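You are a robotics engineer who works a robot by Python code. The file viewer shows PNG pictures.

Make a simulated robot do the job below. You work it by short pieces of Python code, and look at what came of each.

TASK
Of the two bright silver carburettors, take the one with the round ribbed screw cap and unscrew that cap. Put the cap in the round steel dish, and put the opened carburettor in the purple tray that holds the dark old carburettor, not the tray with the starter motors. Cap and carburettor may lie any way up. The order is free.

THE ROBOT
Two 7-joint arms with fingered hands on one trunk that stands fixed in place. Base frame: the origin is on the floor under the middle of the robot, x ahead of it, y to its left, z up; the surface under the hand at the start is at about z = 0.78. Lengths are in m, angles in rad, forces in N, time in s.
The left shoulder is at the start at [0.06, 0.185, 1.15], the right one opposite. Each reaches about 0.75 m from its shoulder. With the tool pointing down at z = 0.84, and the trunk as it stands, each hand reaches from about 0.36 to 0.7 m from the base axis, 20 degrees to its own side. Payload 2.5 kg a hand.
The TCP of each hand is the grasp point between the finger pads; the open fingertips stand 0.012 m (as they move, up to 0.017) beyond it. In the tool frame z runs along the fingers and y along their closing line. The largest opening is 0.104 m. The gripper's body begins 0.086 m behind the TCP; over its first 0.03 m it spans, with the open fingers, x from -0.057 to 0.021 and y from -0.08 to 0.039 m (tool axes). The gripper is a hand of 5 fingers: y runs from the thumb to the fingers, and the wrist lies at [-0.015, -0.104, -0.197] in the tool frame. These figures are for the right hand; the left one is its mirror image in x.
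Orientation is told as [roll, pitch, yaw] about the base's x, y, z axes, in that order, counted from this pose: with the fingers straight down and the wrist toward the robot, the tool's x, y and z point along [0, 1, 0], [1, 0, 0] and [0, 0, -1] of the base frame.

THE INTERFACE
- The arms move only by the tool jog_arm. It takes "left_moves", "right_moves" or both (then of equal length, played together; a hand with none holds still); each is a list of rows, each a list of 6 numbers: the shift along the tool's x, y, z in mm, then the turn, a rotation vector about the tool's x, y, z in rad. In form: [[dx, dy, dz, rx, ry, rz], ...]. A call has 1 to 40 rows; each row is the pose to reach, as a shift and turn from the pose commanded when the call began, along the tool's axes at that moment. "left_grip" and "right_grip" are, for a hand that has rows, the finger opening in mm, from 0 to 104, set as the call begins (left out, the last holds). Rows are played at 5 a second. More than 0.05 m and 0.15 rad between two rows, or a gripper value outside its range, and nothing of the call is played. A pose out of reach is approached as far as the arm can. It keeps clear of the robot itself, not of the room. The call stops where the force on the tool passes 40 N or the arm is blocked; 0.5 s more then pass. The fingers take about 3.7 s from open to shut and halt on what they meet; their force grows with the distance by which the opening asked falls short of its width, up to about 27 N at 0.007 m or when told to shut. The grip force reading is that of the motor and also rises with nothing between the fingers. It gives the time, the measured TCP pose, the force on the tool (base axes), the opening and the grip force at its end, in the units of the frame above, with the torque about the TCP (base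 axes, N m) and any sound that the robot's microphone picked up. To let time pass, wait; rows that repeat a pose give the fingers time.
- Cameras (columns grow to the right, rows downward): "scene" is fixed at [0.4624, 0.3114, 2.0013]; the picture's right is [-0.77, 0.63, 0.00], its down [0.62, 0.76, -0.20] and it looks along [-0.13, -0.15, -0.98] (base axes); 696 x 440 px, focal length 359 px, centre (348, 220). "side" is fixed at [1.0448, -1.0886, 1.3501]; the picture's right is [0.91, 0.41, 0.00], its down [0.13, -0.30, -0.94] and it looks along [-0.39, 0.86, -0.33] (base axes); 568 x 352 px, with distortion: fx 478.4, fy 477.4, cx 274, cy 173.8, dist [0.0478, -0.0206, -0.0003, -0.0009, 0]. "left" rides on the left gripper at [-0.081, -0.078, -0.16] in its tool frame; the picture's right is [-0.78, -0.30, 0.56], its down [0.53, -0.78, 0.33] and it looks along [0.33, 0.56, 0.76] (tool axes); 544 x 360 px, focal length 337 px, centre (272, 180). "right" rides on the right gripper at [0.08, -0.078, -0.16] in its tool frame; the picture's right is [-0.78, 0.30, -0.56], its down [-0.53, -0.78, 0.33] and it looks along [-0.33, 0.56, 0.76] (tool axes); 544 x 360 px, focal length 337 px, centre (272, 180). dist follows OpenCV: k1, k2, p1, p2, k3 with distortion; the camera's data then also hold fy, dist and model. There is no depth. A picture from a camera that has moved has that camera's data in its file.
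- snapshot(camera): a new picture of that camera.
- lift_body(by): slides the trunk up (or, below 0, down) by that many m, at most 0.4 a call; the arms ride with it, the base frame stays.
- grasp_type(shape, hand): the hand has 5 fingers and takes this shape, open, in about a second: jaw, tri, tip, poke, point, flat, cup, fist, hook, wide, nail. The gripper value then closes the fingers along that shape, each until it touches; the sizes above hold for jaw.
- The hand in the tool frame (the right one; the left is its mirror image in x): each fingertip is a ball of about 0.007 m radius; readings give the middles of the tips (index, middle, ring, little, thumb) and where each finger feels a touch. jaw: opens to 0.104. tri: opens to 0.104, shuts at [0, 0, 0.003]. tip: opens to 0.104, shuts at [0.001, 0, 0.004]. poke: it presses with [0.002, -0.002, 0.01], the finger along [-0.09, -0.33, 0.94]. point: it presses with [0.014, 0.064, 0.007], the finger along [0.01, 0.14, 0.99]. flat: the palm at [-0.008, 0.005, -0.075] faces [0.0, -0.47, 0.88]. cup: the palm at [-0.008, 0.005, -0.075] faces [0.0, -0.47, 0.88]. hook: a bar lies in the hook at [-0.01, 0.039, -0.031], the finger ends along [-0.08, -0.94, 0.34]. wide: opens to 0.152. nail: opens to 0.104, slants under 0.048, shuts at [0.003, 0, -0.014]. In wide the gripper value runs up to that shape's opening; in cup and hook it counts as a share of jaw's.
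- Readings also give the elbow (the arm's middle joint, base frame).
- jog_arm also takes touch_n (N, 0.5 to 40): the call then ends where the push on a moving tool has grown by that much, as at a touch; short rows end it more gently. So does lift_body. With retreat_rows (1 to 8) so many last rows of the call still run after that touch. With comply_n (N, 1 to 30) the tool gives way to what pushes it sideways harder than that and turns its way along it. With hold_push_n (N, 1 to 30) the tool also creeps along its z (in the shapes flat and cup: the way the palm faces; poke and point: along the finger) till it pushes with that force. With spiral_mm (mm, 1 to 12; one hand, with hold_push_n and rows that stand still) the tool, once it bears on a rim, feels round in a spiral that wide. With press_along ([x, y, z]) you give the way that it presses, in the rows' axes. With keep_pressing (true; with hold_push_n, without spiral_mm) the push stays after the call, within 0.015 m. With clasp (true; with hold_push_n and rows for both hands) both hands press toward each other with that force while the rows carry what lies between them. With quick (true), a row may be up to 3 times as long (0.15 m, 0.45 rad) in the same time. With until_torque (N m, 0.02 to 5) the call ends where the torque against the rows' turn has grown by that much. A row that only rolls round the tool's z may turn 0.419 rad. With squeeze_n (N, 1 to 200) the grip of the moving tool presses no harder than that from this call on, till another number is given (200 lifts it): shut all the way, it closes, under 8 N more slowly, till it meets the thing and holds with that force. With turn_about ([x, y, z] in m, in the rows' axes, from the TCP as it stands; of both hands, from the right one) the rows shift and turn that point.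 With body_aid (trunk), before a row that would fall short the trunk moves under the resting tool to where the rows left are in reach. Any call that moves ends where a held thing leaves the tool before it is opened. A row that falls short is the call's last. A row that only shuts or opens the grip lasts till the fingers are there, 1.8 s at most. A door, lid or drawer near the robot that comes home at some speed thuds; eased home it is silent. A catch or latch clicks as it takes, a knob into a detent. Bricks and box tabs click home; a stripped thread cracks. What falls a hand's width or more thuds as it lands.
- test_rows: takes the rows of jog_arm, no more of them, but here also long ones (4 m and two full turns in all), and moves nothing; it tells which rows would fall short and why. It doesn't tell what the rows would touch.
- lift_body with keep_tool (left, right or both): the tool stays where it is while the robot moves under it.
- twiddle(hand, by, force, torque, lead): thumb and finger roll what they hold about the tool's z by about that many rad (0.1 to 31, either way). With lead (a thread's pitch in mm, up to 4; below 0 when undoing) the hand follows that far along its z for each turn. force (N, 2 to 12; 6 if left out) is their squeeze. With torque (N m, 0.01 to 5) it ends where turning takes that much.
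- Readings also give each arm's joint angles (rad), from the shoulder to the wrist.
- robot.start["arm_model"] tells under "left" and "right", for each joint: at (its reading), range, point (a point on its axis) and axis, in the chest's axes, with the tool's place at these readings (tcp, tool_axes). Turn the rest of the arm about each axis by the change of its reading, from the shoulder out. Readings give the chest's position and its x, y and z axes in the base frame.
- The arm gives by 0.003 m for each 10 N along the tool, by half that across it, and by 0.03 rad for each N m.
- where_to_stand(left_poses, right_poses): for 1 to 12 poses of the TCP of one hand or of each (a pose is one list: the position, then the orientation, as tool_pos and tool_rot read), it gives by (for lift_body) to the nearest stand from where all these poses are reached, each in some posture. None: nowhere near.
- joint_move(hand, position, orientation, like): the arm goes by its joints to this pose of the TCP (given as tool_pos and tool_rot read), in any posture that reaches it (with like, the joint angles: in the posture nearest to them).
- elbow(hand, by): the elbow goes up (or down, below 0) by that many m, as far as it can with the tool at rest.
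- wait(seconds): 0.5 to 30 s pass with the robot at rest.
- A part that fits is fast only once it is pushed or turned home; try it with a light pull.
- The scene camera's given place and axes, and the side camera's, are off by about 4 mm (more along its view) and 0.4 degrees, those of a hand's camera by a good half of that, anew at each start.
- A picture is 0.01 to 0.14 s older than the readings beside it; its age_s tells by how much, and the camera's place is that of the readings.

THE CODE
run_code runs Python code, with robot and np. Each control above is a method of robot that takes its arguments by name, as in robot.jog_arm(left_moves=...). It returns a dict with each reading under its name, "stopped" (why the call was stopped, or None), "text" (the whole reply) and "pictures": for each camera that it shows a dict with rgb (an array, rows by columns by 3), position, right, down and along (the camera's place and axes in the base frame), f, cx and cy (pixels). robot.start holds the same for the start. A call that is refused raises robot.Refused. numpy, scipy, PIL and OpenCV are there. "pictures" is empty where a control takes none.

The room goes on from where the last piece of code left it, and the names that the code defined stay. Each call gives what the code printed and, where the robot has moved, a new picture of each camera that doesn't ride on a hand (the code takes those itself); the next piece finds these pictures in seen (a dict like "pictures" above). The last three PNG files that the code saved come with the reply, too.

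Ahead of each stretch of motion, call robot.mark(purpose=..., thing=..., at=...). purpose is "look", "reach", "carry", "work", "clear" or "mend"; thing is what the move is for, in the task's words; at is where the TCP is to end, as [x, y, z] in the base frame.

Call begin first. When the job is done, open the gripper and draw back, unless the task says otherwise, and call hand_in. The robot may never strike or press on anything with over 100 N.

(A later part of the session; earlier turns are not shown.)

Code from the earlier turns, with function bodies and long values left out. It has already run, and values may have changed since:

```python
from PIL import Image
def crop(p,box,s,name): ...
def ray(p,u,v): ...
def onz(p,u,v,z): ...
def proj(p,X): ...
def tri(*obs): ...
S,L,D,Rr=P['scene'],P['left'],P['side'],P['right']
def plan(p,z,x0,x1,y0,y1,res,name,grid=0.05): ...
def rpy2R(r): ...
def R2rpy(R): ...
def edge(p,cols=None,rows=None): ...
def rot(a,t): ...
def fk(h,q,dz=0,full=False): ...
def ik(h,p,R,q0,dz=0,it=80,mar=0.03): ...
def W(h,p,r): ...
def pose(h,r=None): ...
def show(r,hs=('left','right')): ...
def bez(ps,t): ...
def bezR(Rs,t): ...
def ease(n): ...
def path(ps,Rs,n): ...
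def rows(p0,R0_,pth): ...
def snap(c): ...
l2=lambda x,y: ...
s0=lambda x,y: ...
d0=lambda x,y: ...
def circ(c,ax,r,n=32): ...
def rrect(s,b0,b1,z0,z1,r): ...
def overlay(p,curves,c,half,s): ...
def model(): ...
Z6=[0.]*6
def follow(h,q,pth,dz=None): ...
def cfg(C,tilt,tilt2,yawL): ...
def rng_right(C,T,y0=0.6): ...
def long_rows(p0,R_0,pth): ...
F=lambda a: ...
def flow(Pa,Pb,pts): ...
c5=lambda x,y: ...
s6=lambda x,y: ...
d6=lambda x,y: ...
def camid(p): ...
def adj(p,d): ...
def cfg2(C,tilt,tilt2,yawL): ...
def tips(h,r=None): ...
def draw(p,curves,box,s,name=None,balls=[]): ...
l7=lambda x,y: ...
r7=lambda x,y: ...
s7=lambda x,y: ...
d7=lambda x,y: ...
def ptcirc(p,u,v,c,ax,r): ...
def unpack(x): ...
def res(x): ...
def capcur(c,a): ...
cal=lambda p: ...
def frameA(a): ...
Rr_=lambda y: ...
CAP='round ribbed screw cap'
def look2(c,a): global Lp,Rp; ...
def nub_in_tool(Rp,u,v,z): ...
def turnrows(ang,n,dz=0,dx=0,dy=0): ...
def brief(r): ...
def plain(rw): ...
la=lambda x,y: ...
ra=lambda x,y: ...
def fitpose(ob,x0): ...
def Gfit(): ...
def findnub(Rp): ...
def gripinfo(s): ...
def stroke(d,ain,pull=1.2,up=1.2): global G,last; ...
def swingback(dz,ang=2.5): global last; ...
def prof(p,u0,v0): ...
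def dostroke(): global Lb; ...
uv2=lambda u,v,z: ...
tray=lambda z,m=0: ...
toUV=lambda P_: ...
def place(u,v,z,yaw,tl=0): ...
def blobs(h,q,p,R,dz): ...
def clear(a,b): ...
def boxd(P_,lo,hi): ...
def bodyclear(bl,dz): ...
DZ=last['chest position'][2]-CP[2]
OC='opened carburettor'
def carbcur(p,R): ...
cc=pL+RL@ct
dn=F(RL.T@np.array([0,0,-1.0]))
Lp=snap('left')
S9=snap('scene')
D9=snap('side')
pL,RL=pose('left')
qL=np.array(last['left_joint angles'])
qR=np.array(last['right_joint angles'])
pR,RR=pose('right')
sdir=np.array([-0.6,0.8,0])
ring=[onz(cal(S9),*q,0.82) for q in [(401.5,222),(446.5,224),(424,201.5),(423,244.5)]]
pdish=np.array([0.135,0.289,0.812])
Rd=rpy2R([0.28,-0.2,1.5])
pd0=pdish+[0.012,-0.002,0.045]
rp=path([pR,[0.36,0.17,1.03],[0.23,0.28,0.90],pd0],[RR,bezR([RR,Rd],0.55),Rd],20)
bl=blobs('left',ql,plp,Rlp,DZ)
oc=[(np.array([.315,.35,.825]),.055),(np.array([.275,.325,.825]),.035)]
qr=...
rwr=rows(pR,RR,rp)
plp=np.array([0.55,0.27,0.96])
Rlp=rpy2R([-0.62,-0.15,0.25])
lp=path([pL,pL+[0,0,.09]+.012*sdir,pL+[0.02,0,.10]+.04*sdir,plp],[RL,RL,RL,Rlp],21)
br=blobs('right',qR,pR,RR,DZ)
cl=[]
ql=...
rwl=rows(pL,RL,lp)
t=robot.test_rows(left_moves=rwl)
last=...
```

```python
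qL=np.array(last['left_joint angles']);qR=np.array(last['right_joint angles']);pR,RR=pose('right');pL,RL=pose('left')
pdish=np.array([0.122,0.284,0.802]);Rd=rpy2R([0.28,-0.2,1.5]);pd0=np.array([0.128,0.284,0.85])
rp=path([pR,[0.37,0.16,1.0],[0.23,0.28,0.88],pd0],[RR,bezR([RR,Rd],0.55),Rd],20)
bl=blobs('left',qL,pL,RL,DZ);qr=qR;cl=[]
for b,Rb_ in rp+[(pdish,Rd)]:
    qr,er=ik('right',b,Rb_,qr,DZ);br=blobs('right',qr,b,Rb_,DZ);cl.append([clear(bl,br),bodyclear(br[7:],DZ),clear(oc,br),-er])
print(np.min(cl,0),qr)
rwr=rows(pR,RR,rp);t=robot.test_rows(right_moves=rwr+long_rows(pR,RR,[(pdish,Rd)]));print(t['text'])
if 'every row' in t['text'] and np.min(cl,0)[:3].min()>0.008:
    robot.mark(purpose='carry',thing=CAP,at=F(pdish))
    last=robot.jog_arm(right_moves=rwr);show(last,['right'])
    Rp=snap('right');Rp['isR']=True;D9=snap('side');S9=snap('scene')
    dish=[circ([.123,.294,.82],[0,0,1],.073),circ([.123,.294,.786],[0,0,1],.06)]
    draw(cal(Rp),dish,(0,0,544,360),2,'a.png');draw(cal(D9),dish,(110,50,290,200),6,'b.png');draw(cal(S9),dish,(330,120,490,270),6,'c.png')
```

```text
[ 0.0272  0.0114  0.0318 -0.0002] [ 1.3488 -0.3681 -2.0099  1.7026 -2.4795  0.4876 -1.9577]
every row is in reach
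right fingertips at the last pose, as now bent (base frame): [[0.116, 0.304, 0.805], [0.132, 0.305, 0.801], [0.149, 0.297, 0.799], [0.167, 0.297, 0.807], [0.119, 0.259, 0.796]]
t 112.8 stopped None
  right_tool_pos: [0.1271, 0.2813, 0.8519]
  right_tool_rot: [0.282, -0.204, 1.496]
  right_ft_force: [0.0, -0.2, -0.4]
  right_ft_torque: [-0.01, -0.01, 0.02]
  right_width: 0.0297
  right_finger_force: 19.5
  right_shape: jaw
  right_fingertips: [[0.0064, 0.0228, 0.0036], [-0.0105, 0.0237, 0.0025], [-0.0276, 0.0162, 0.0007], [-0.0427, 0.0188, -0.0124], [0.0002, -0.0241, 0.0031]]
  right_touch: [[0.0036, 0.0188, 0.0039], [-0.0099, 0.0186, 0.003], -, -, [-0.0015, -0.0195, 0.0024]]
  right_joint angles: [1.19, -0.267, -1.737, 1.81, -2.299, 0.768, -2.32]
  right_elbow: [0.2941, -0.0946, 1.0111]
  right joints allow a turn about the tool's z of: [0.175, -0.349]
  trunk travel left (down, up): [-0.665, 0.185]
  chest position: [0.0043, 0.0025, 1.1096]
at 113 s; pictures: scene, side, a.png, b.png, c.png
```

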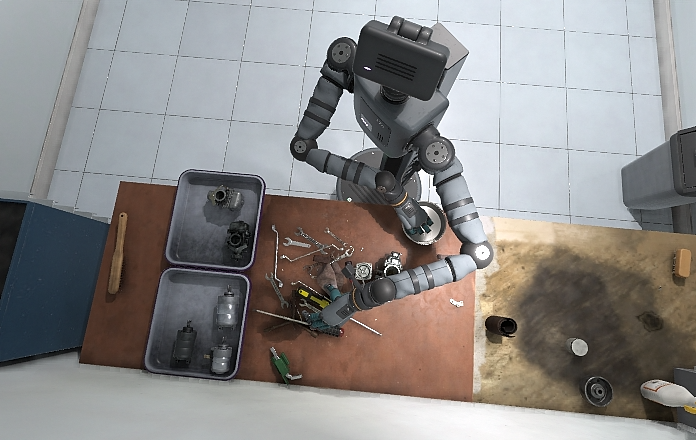

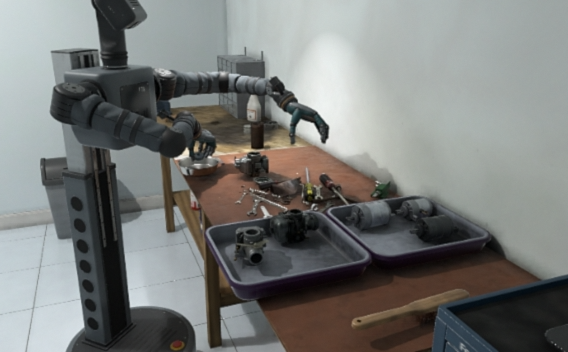

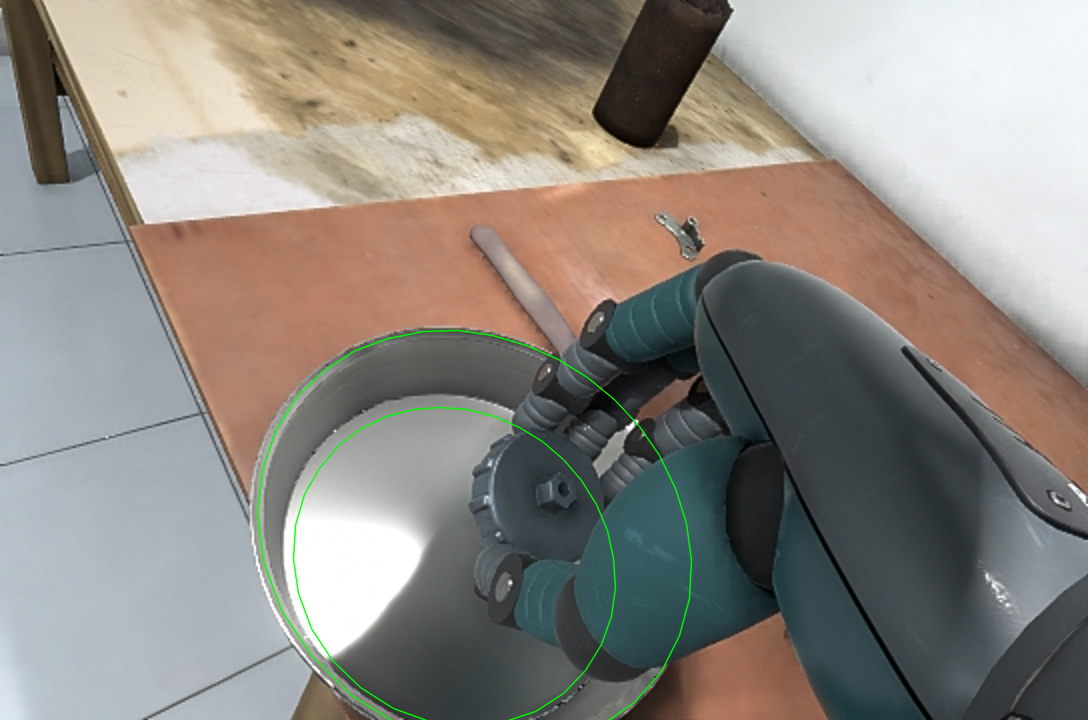

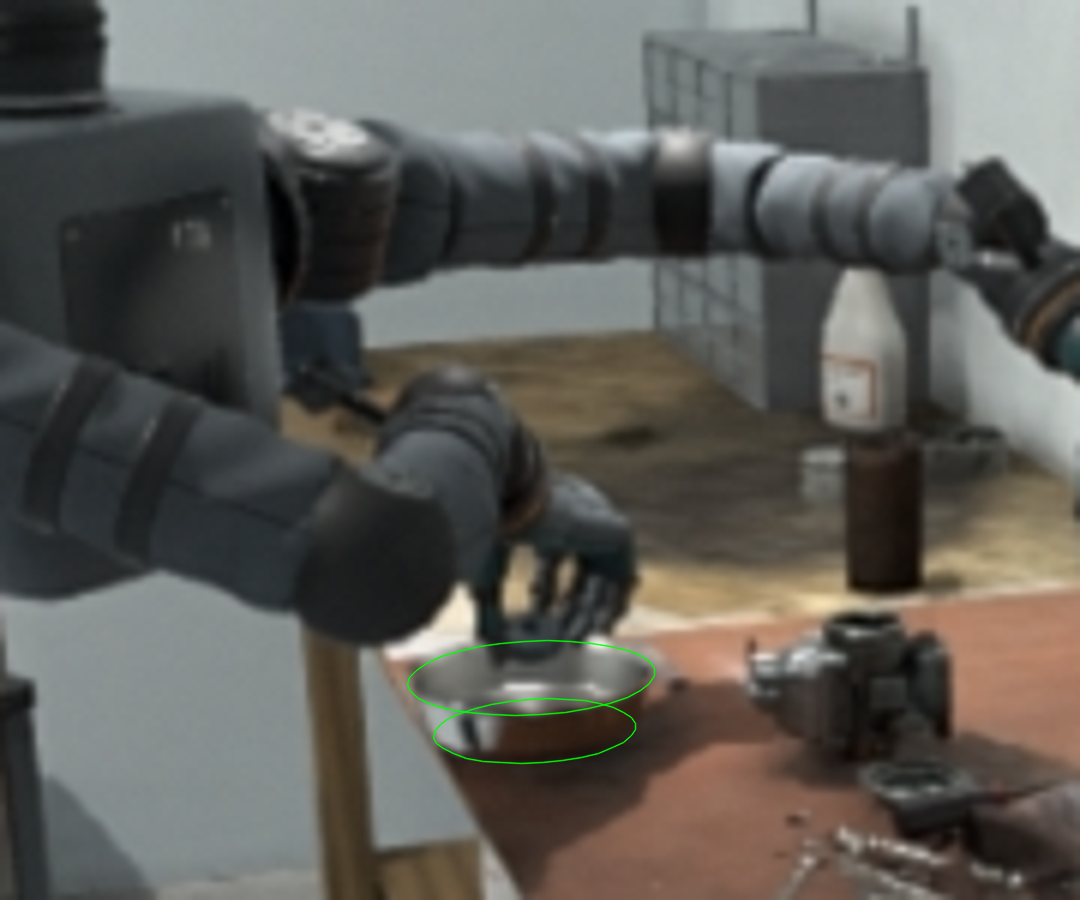

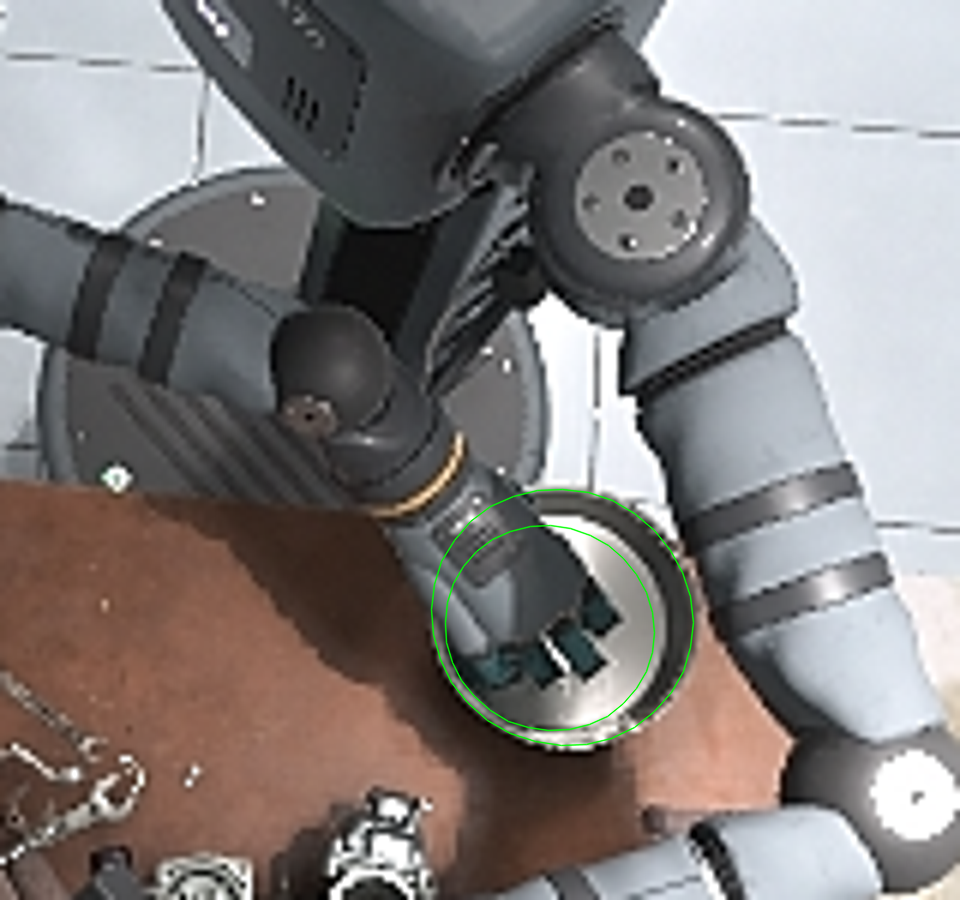

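```python
pR,RR=pose('right');tgt=np.array([0.123,0.285,0.800])
zs=[.1,.25,.4,.55,.65,.72,.78,.83,.88,.92,.96,1]
rw=rows(pR,RR,[(bez([pR,tgt+[0,0,.025],tgt],t),RR) for t in zs]);t=robot.test_rows(right_moves=rw);print(t['text'])
if 'every row' in t['text']:
    last=robot.jog_arm(right_moves=rw,touch_n=2.0);show(last,['right'])
    Rp=snap('right');Rp['isR']=True;D9=snap('side')
    draw(cal(Rp),dish,(0,0,544,360),2,'a.png');draw(cal(D9),[],(160,120,250,190),10,'b.png')
```

```text
every row is in reach
right fingertips at the last pose, as now bent (base frame): [[0.118, 0.308, 0.801], [0.134, 0.308, 0.798], [0.151, 0.3, 0.795], [0.169, 0.301, 0.803], [0.121, 0.262, 0.792]]
t 115.5 stopped stopped in row 9 (right hand): the force on the tool changed by as much as was asked; the commanded pose now lies on the row's line, as far along as the tool got
  right_tool_pos: [0.1231, 0.2858, 0.8113]
  right_tool_rot: [0.282, -0.203, 1.496]
  right_ft_force: [0.1, 0.0, 0.5]
  right_ft_torque: [0.02, 0.0, -0.03]
  right_width: 0.0294
  right_finger_force: 23.4
  right_shape: jaw
  right_fingertips: [[0.0068, 0.0216, 0.0034], [-0.0111, 0.0243, 0.0033], [-0.0276, 0.0162, 0.0007], [-0.0427, 0.0188, -0.0124], [0.0001, -0.0235, 0.0029]]
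  right_touch: [[0.0049, 0.019, 0.0039], [-0.0103, 0.0195, 0.0034], -, -, [-0.0017, -0.0188, 0.0034]]
  right_joint angles: [0.902, -0.232, -1.693, 1.733, -2.391, 0.84, -2.552]
  right_elbow: [0.259, -0.1042, 0.9476]
  right joints allow a turn about the tool's z of: [0.175, -0.175]
  trunk travel left (down, up): [-0.665, 0.185]
  chest position: [0.0041, 0.0025, 1.1092]
  stopped in row 9 (right hand): the force on the tool changed by as much as was asked; the commanded pose now lies on the row's line, as far along as the tool got
at 115 s; pictures: scene, side, a.png, b.png
```

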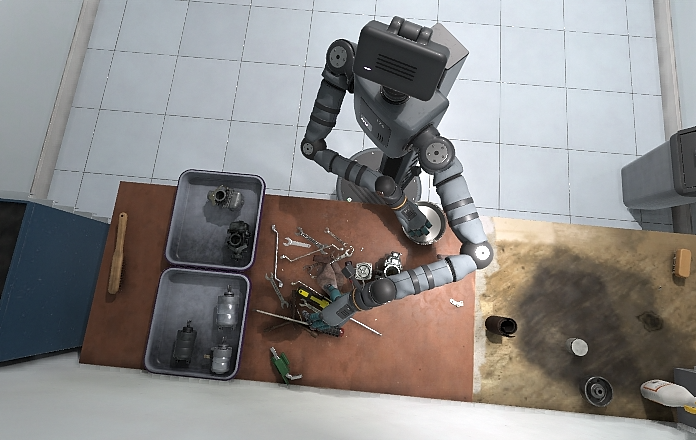

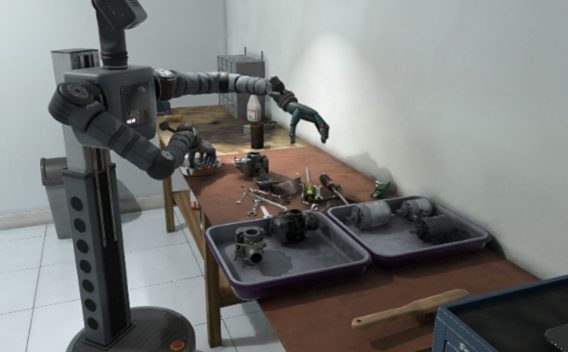

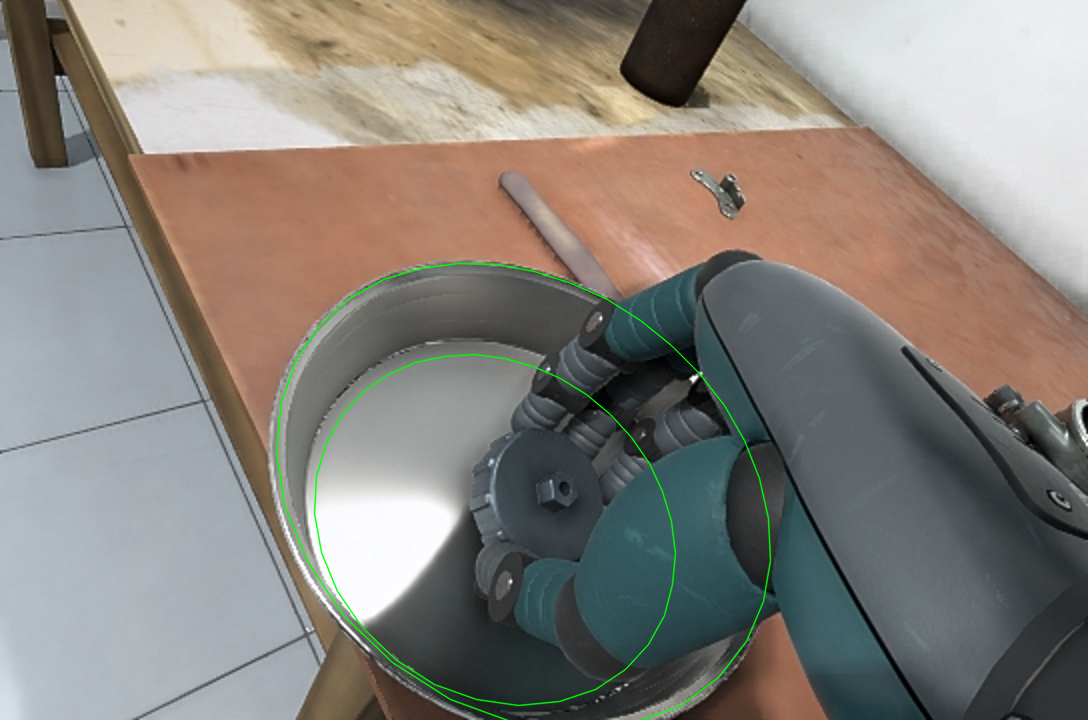

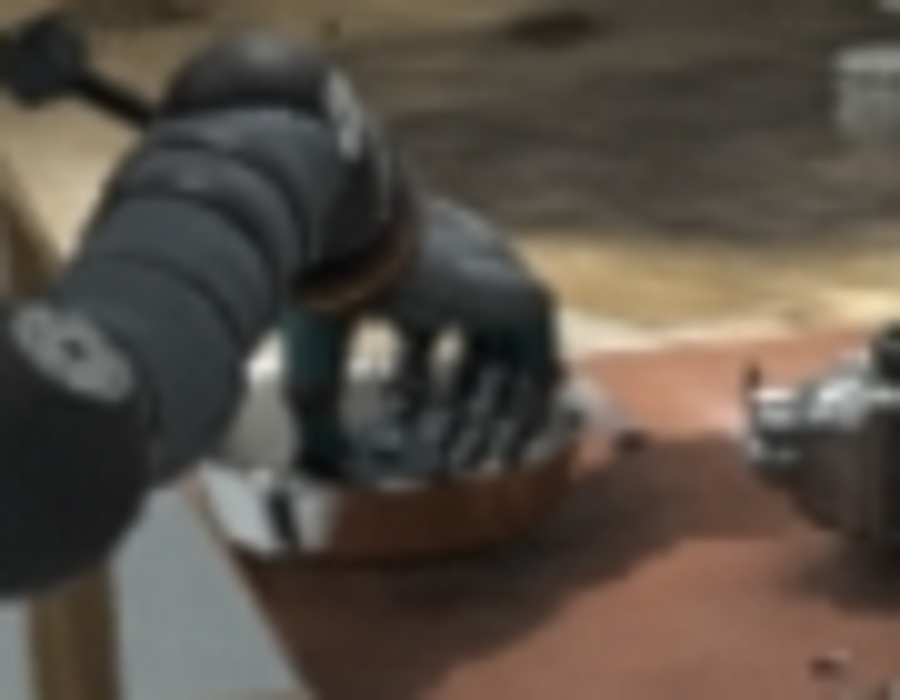

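```python
pR,RR=pose('right')
robot.mark(purpose='clear',thing=CAP,at=F(pR))
last=robot.jog_arm(right_moves=[F(RR.T@np.array([0,0,z]))+[0,0,0] for z in (0,0,0.7,1.4,2.0)],right_grip=50);show(last,['right'])
Rp=snap('right');Rp['isR']=True;D9=snap('side')
draw(cal(Rp),dish,(0,0,544,360),2,'a.png');draw(cal(D9),[],(160,120,250,190),10,'b.png');
```

```text
t 118.0 stopped None
  right_tool_pos: [0.1242, 0.2849, 0.8139]
  right_tool_rot: [0.283, -0.2, 1.496]
  right_ft_force: [1.1, 0.5, 0.5]
  right_ft_torque: [0.0, 0.0, 0.01]
  right_width: 0.052
  right_finger_force: 0.1
  right_shape: jaw
  right_fingertips: [[0.0061, 0.032, 0.0042], [-0.0115, 0.032, 0.0041], [-0.0279, 0.0333, 0.0], [-0.043, 0.0341, -0.0121], [-0.0003, -0.0363, 0.0033]]
  right_touch: [-, -, -, -, [-0.0061, -0.0397, 0.0111]]
  right_joint angles: [0.859, -0.23, -1.656, 1.738, -2.396, 0.883, -2.595]
  right_elbow: [0.2577, -0.1023, 0.9416]
  right joints allow a turn about the tool's z of: [0.0, -0.175]
  trunk travel left (down, up): [-0.665, 0.185]
  chest position: [0.0031, 0.0028, 1.1087]
at 118 s; pictures: scene, side, a.png, b.png
```

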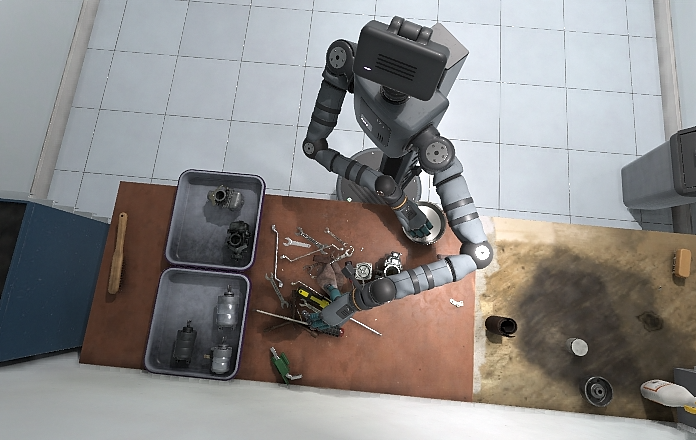

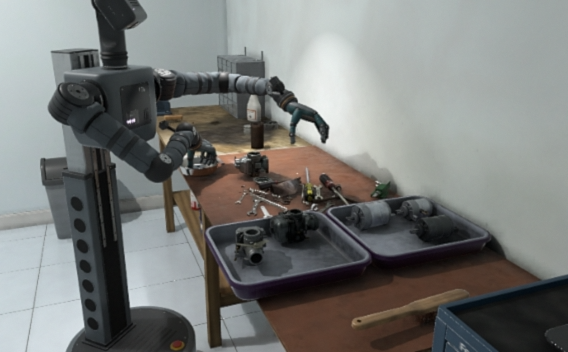

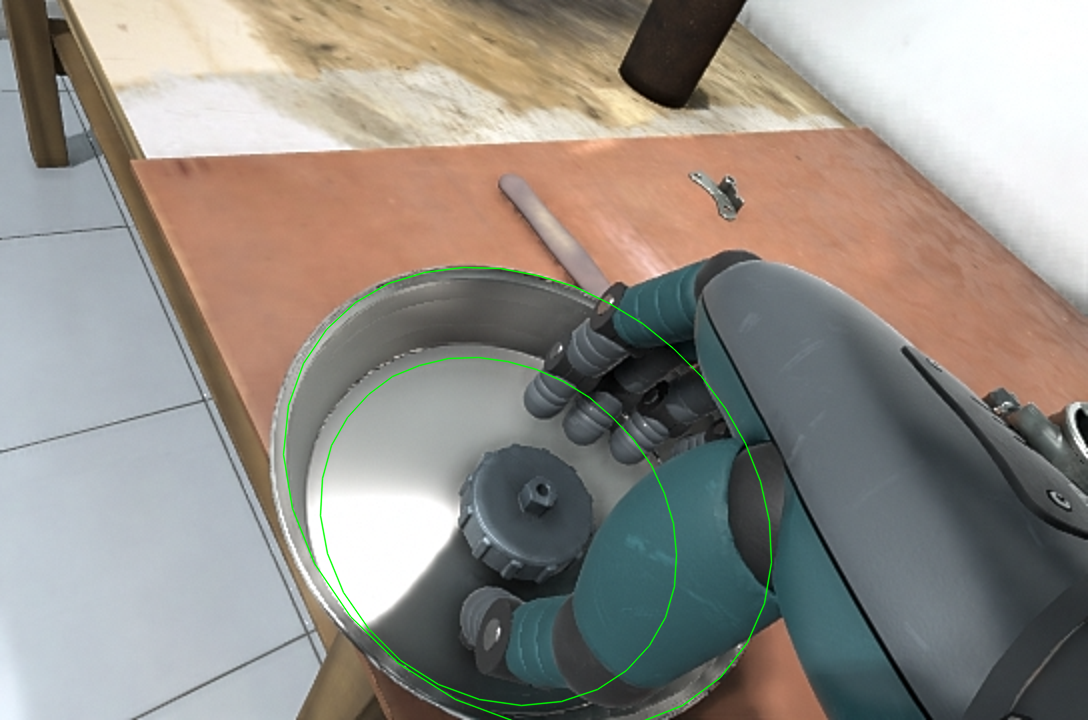

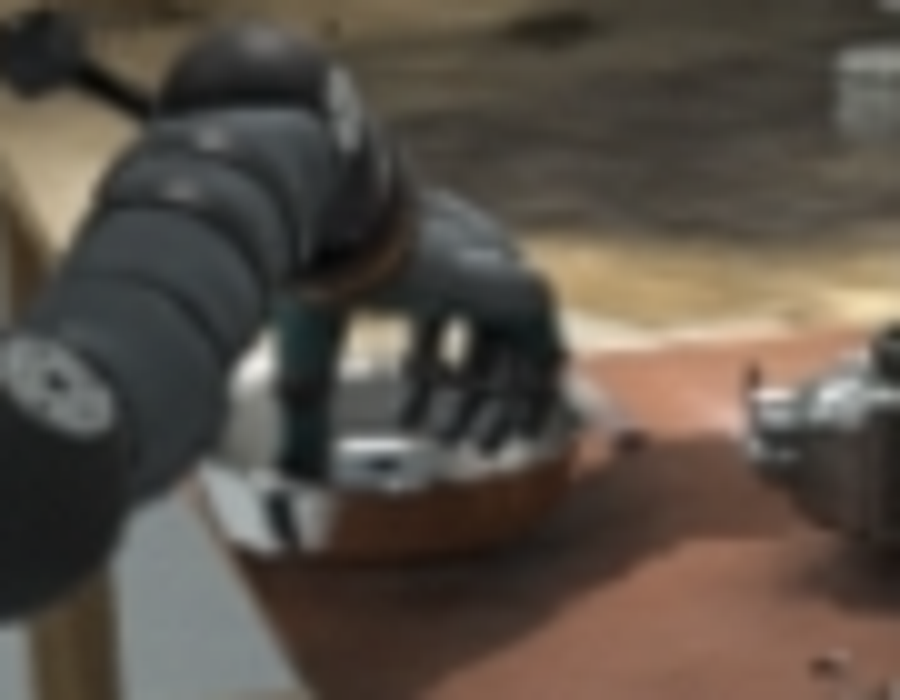

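```python
pR,RR=pose('right');qR=np.array(last['right_joint angles'])
pe=np.array([0.29,0.16,0.97]);Re=rpy2R([0.33,-0.28,1.2])
a=pR+[0.003,0,0.034]
rp=[(pR+[0,0,0.008],RR),(pR+[0.001,0,0.02],RR),(a,RR)]+[(bez([a,a+[0.012,0,0.022],[0.24,0.27,0.89],pe],t),bezR([RR,RR,Re],t)) for t in np.sin(np.arange(1,12)/11*np.pi/2*0.93)/np.sin(np.pi/2*0.93)]
qr=qR;cl=[];rimpts=circ([.123,.294,.82],[0,0,1],.073,90)
for b,Rb_ in rp:
    qr,er=ik('right',b,Rb_,qr,DZ);br=blobs('right',qr,b,Rb_,DZ);tp=b+np.array(last['right_fingertips'])@Rb_.T
    cl.append([clear(bl,br),bodyclear(br[7:],DZ),clear(oc,br),np.linalg.norm(tp[:,None]-rimpts,axis=2).min()-.011,-er])
print(np.min(cl,0))
rwr=rows(pR,RR,rp);t=robot.test_rows(right_moves=rwr);print(t['text'])
if 'every row' in t['text'] and np.min(cl,0)[:4].min()>0.002:
    robot.mark(purpose='clear',thing=CAP,at=F(pe))
    last=robot.jog_arm(right_moves=rwr);show(last)
    S9=snap('scene');D9=snap('side');Rp=snap('right')
    Image.fromarray(np.vstack([draw(S,[],(140,160,490,395),3.2),draw(S9,[],(140,160,490,395),3.2)])).save('a.png')
    crop(D9,(160,130,500,310),4,'b.png');crop(Rp,(0,0,544,360),2,'c.png')
```

```text
[ 0.0217  0.0062  0.0392  0.0111 -0.0002]
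every row is in reach
right fingertips at the last pose, as now bent (base frame): [[0.294, 0.192, 0.977], [0.309, 0.188, 0.972], [0.326, 0.183, 0.97], [0.342, 0.176, 0.977], [0.277, 0.129, 0.957]]
t 121.4 stopped None
  left_tool_pos: [0.5481, 0.27, 0.9597]
  left_tool_rot: [-0.626, -0.142, 0.254]
  left_ft_force: [0.0, 0.6, 0.6]
  left_ft_torque: [0.0, -0.03, -0.03]
  left_width: 0.0782
  left_finger_force: 0.1
  left_shape: jaw
  left_fingertips: [[-0.0063, 0.0461, 0.0043], [0.0104, 0.046, 0.0046], [0.0268, 0.046, -0.0003], [0.043, 0.0471, -0.0141], [-0.0004, -0.0474, 0.0034]]
  left_joint angles: [1.278, 1.302, -1.265, 1.71, 1.419, -0.62, 0.86]
  left_elbow: [0.1474, 0.4407, 1.0881]
  right_tool_pos: [0.2895, 0.1619, 0.9701]
  right_tool_rot: [0.327, -0.281, 1.206]
  right_ft_force: [0.0, 0.8, -1.4]
  right_ft_torque: [-0.01, 0.03, 0.01]
  right_width: 0.0497
  right_finger_force: 0.1
  right_shape: jaw
  right_fingertips: [[0.0061, 0.032, 0.0042], [-0.0115, 0.032, 0.0041], [-0.0279, 0.0333, 0.0], [-0.043, 0.0341, -0.0121], [0.0005, -0.0322, 0.0029]]
  right_joint angles: [1.401, 0.354, -1.382, 2.08, -1.862, 0.801, -2.51]
  right_elbow: [0.3171, -0.2595, 1.0697]
  right joints allow a turn about the tool's z of: [2.618, -0.175]
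  trunk travel left (down, up): [-0.665, 0.185]
  chest position: [0.0034, 0.0018, 1.111]
at 121 s; pictures: scene, side, a.png, b.png, c.png
```

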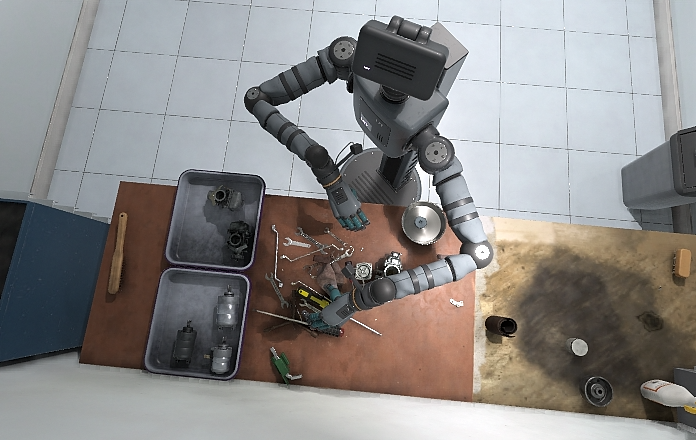

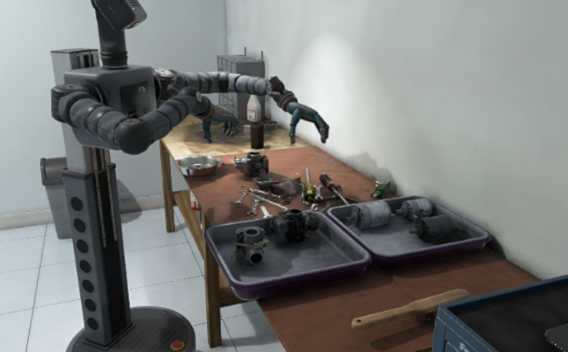

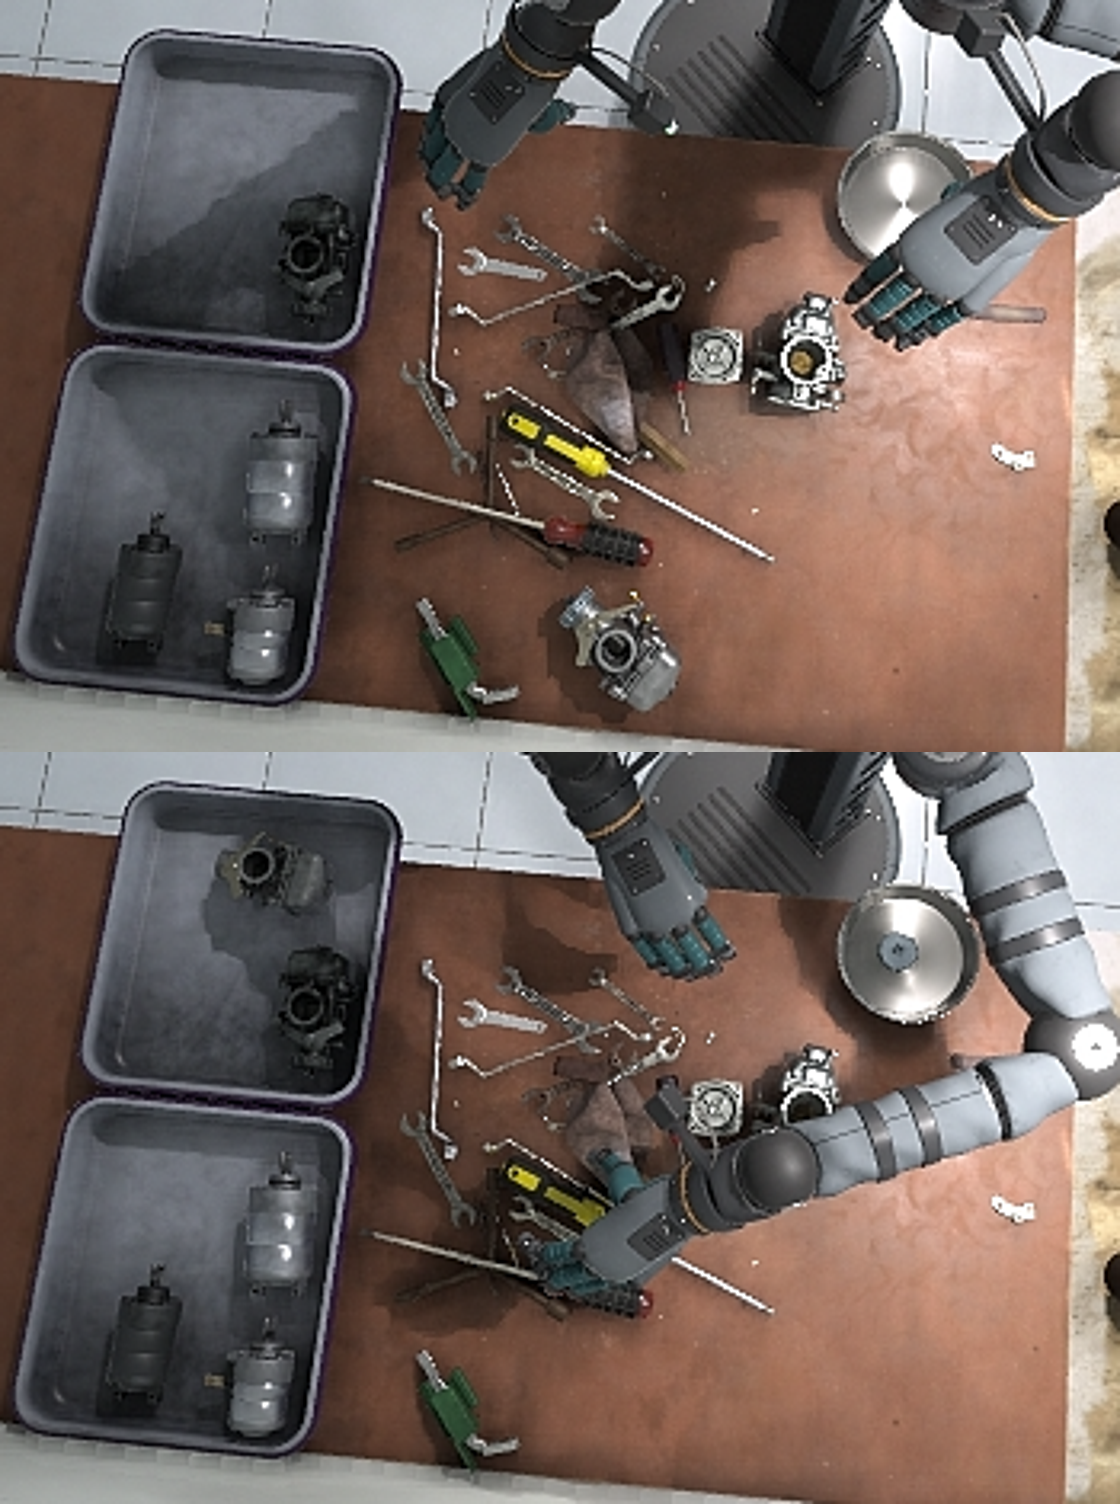

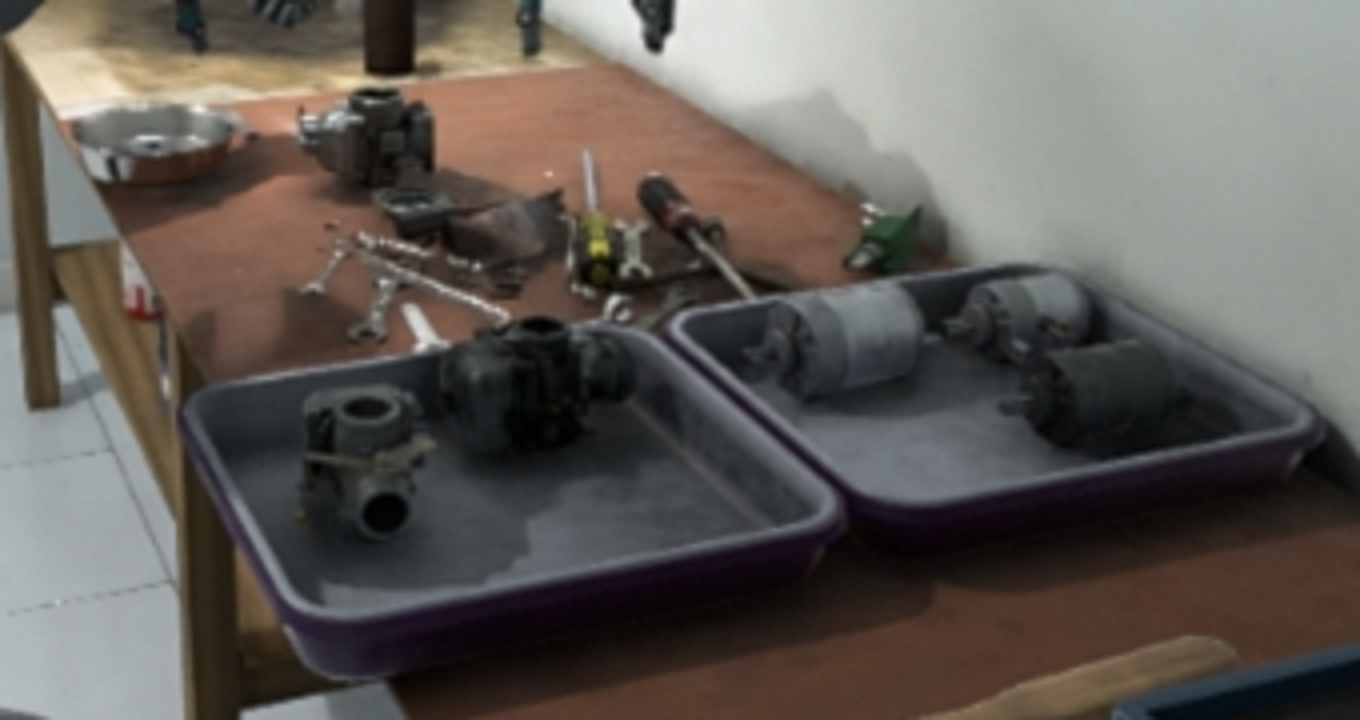

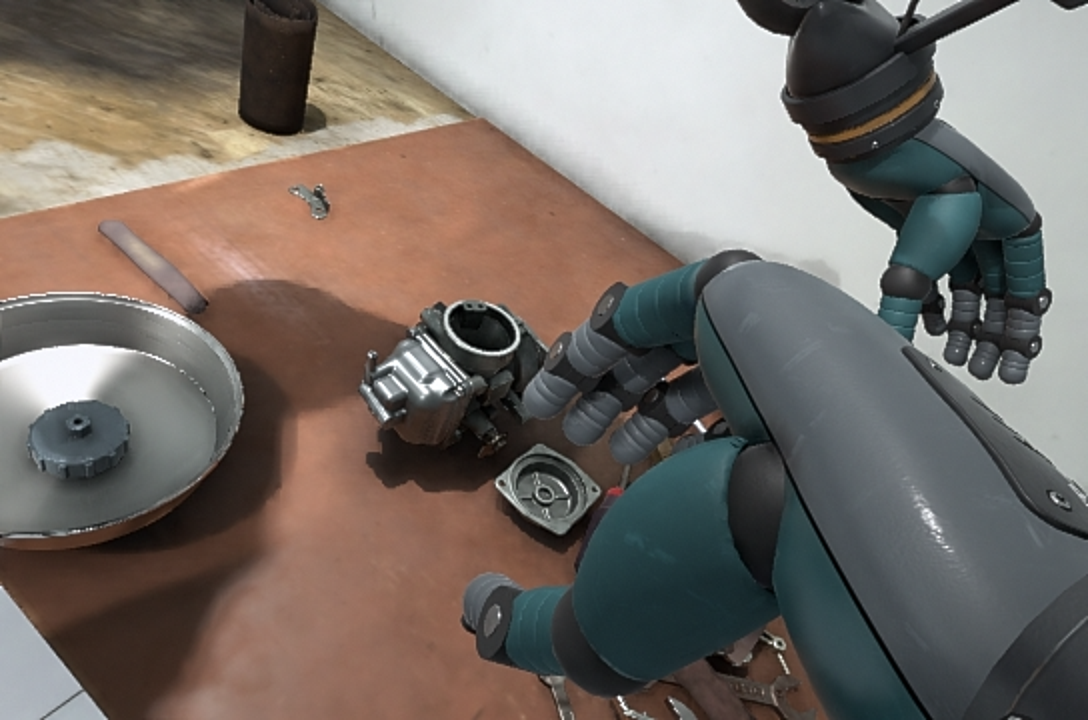

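Request:
hand_in()

```text
Handed in.
```

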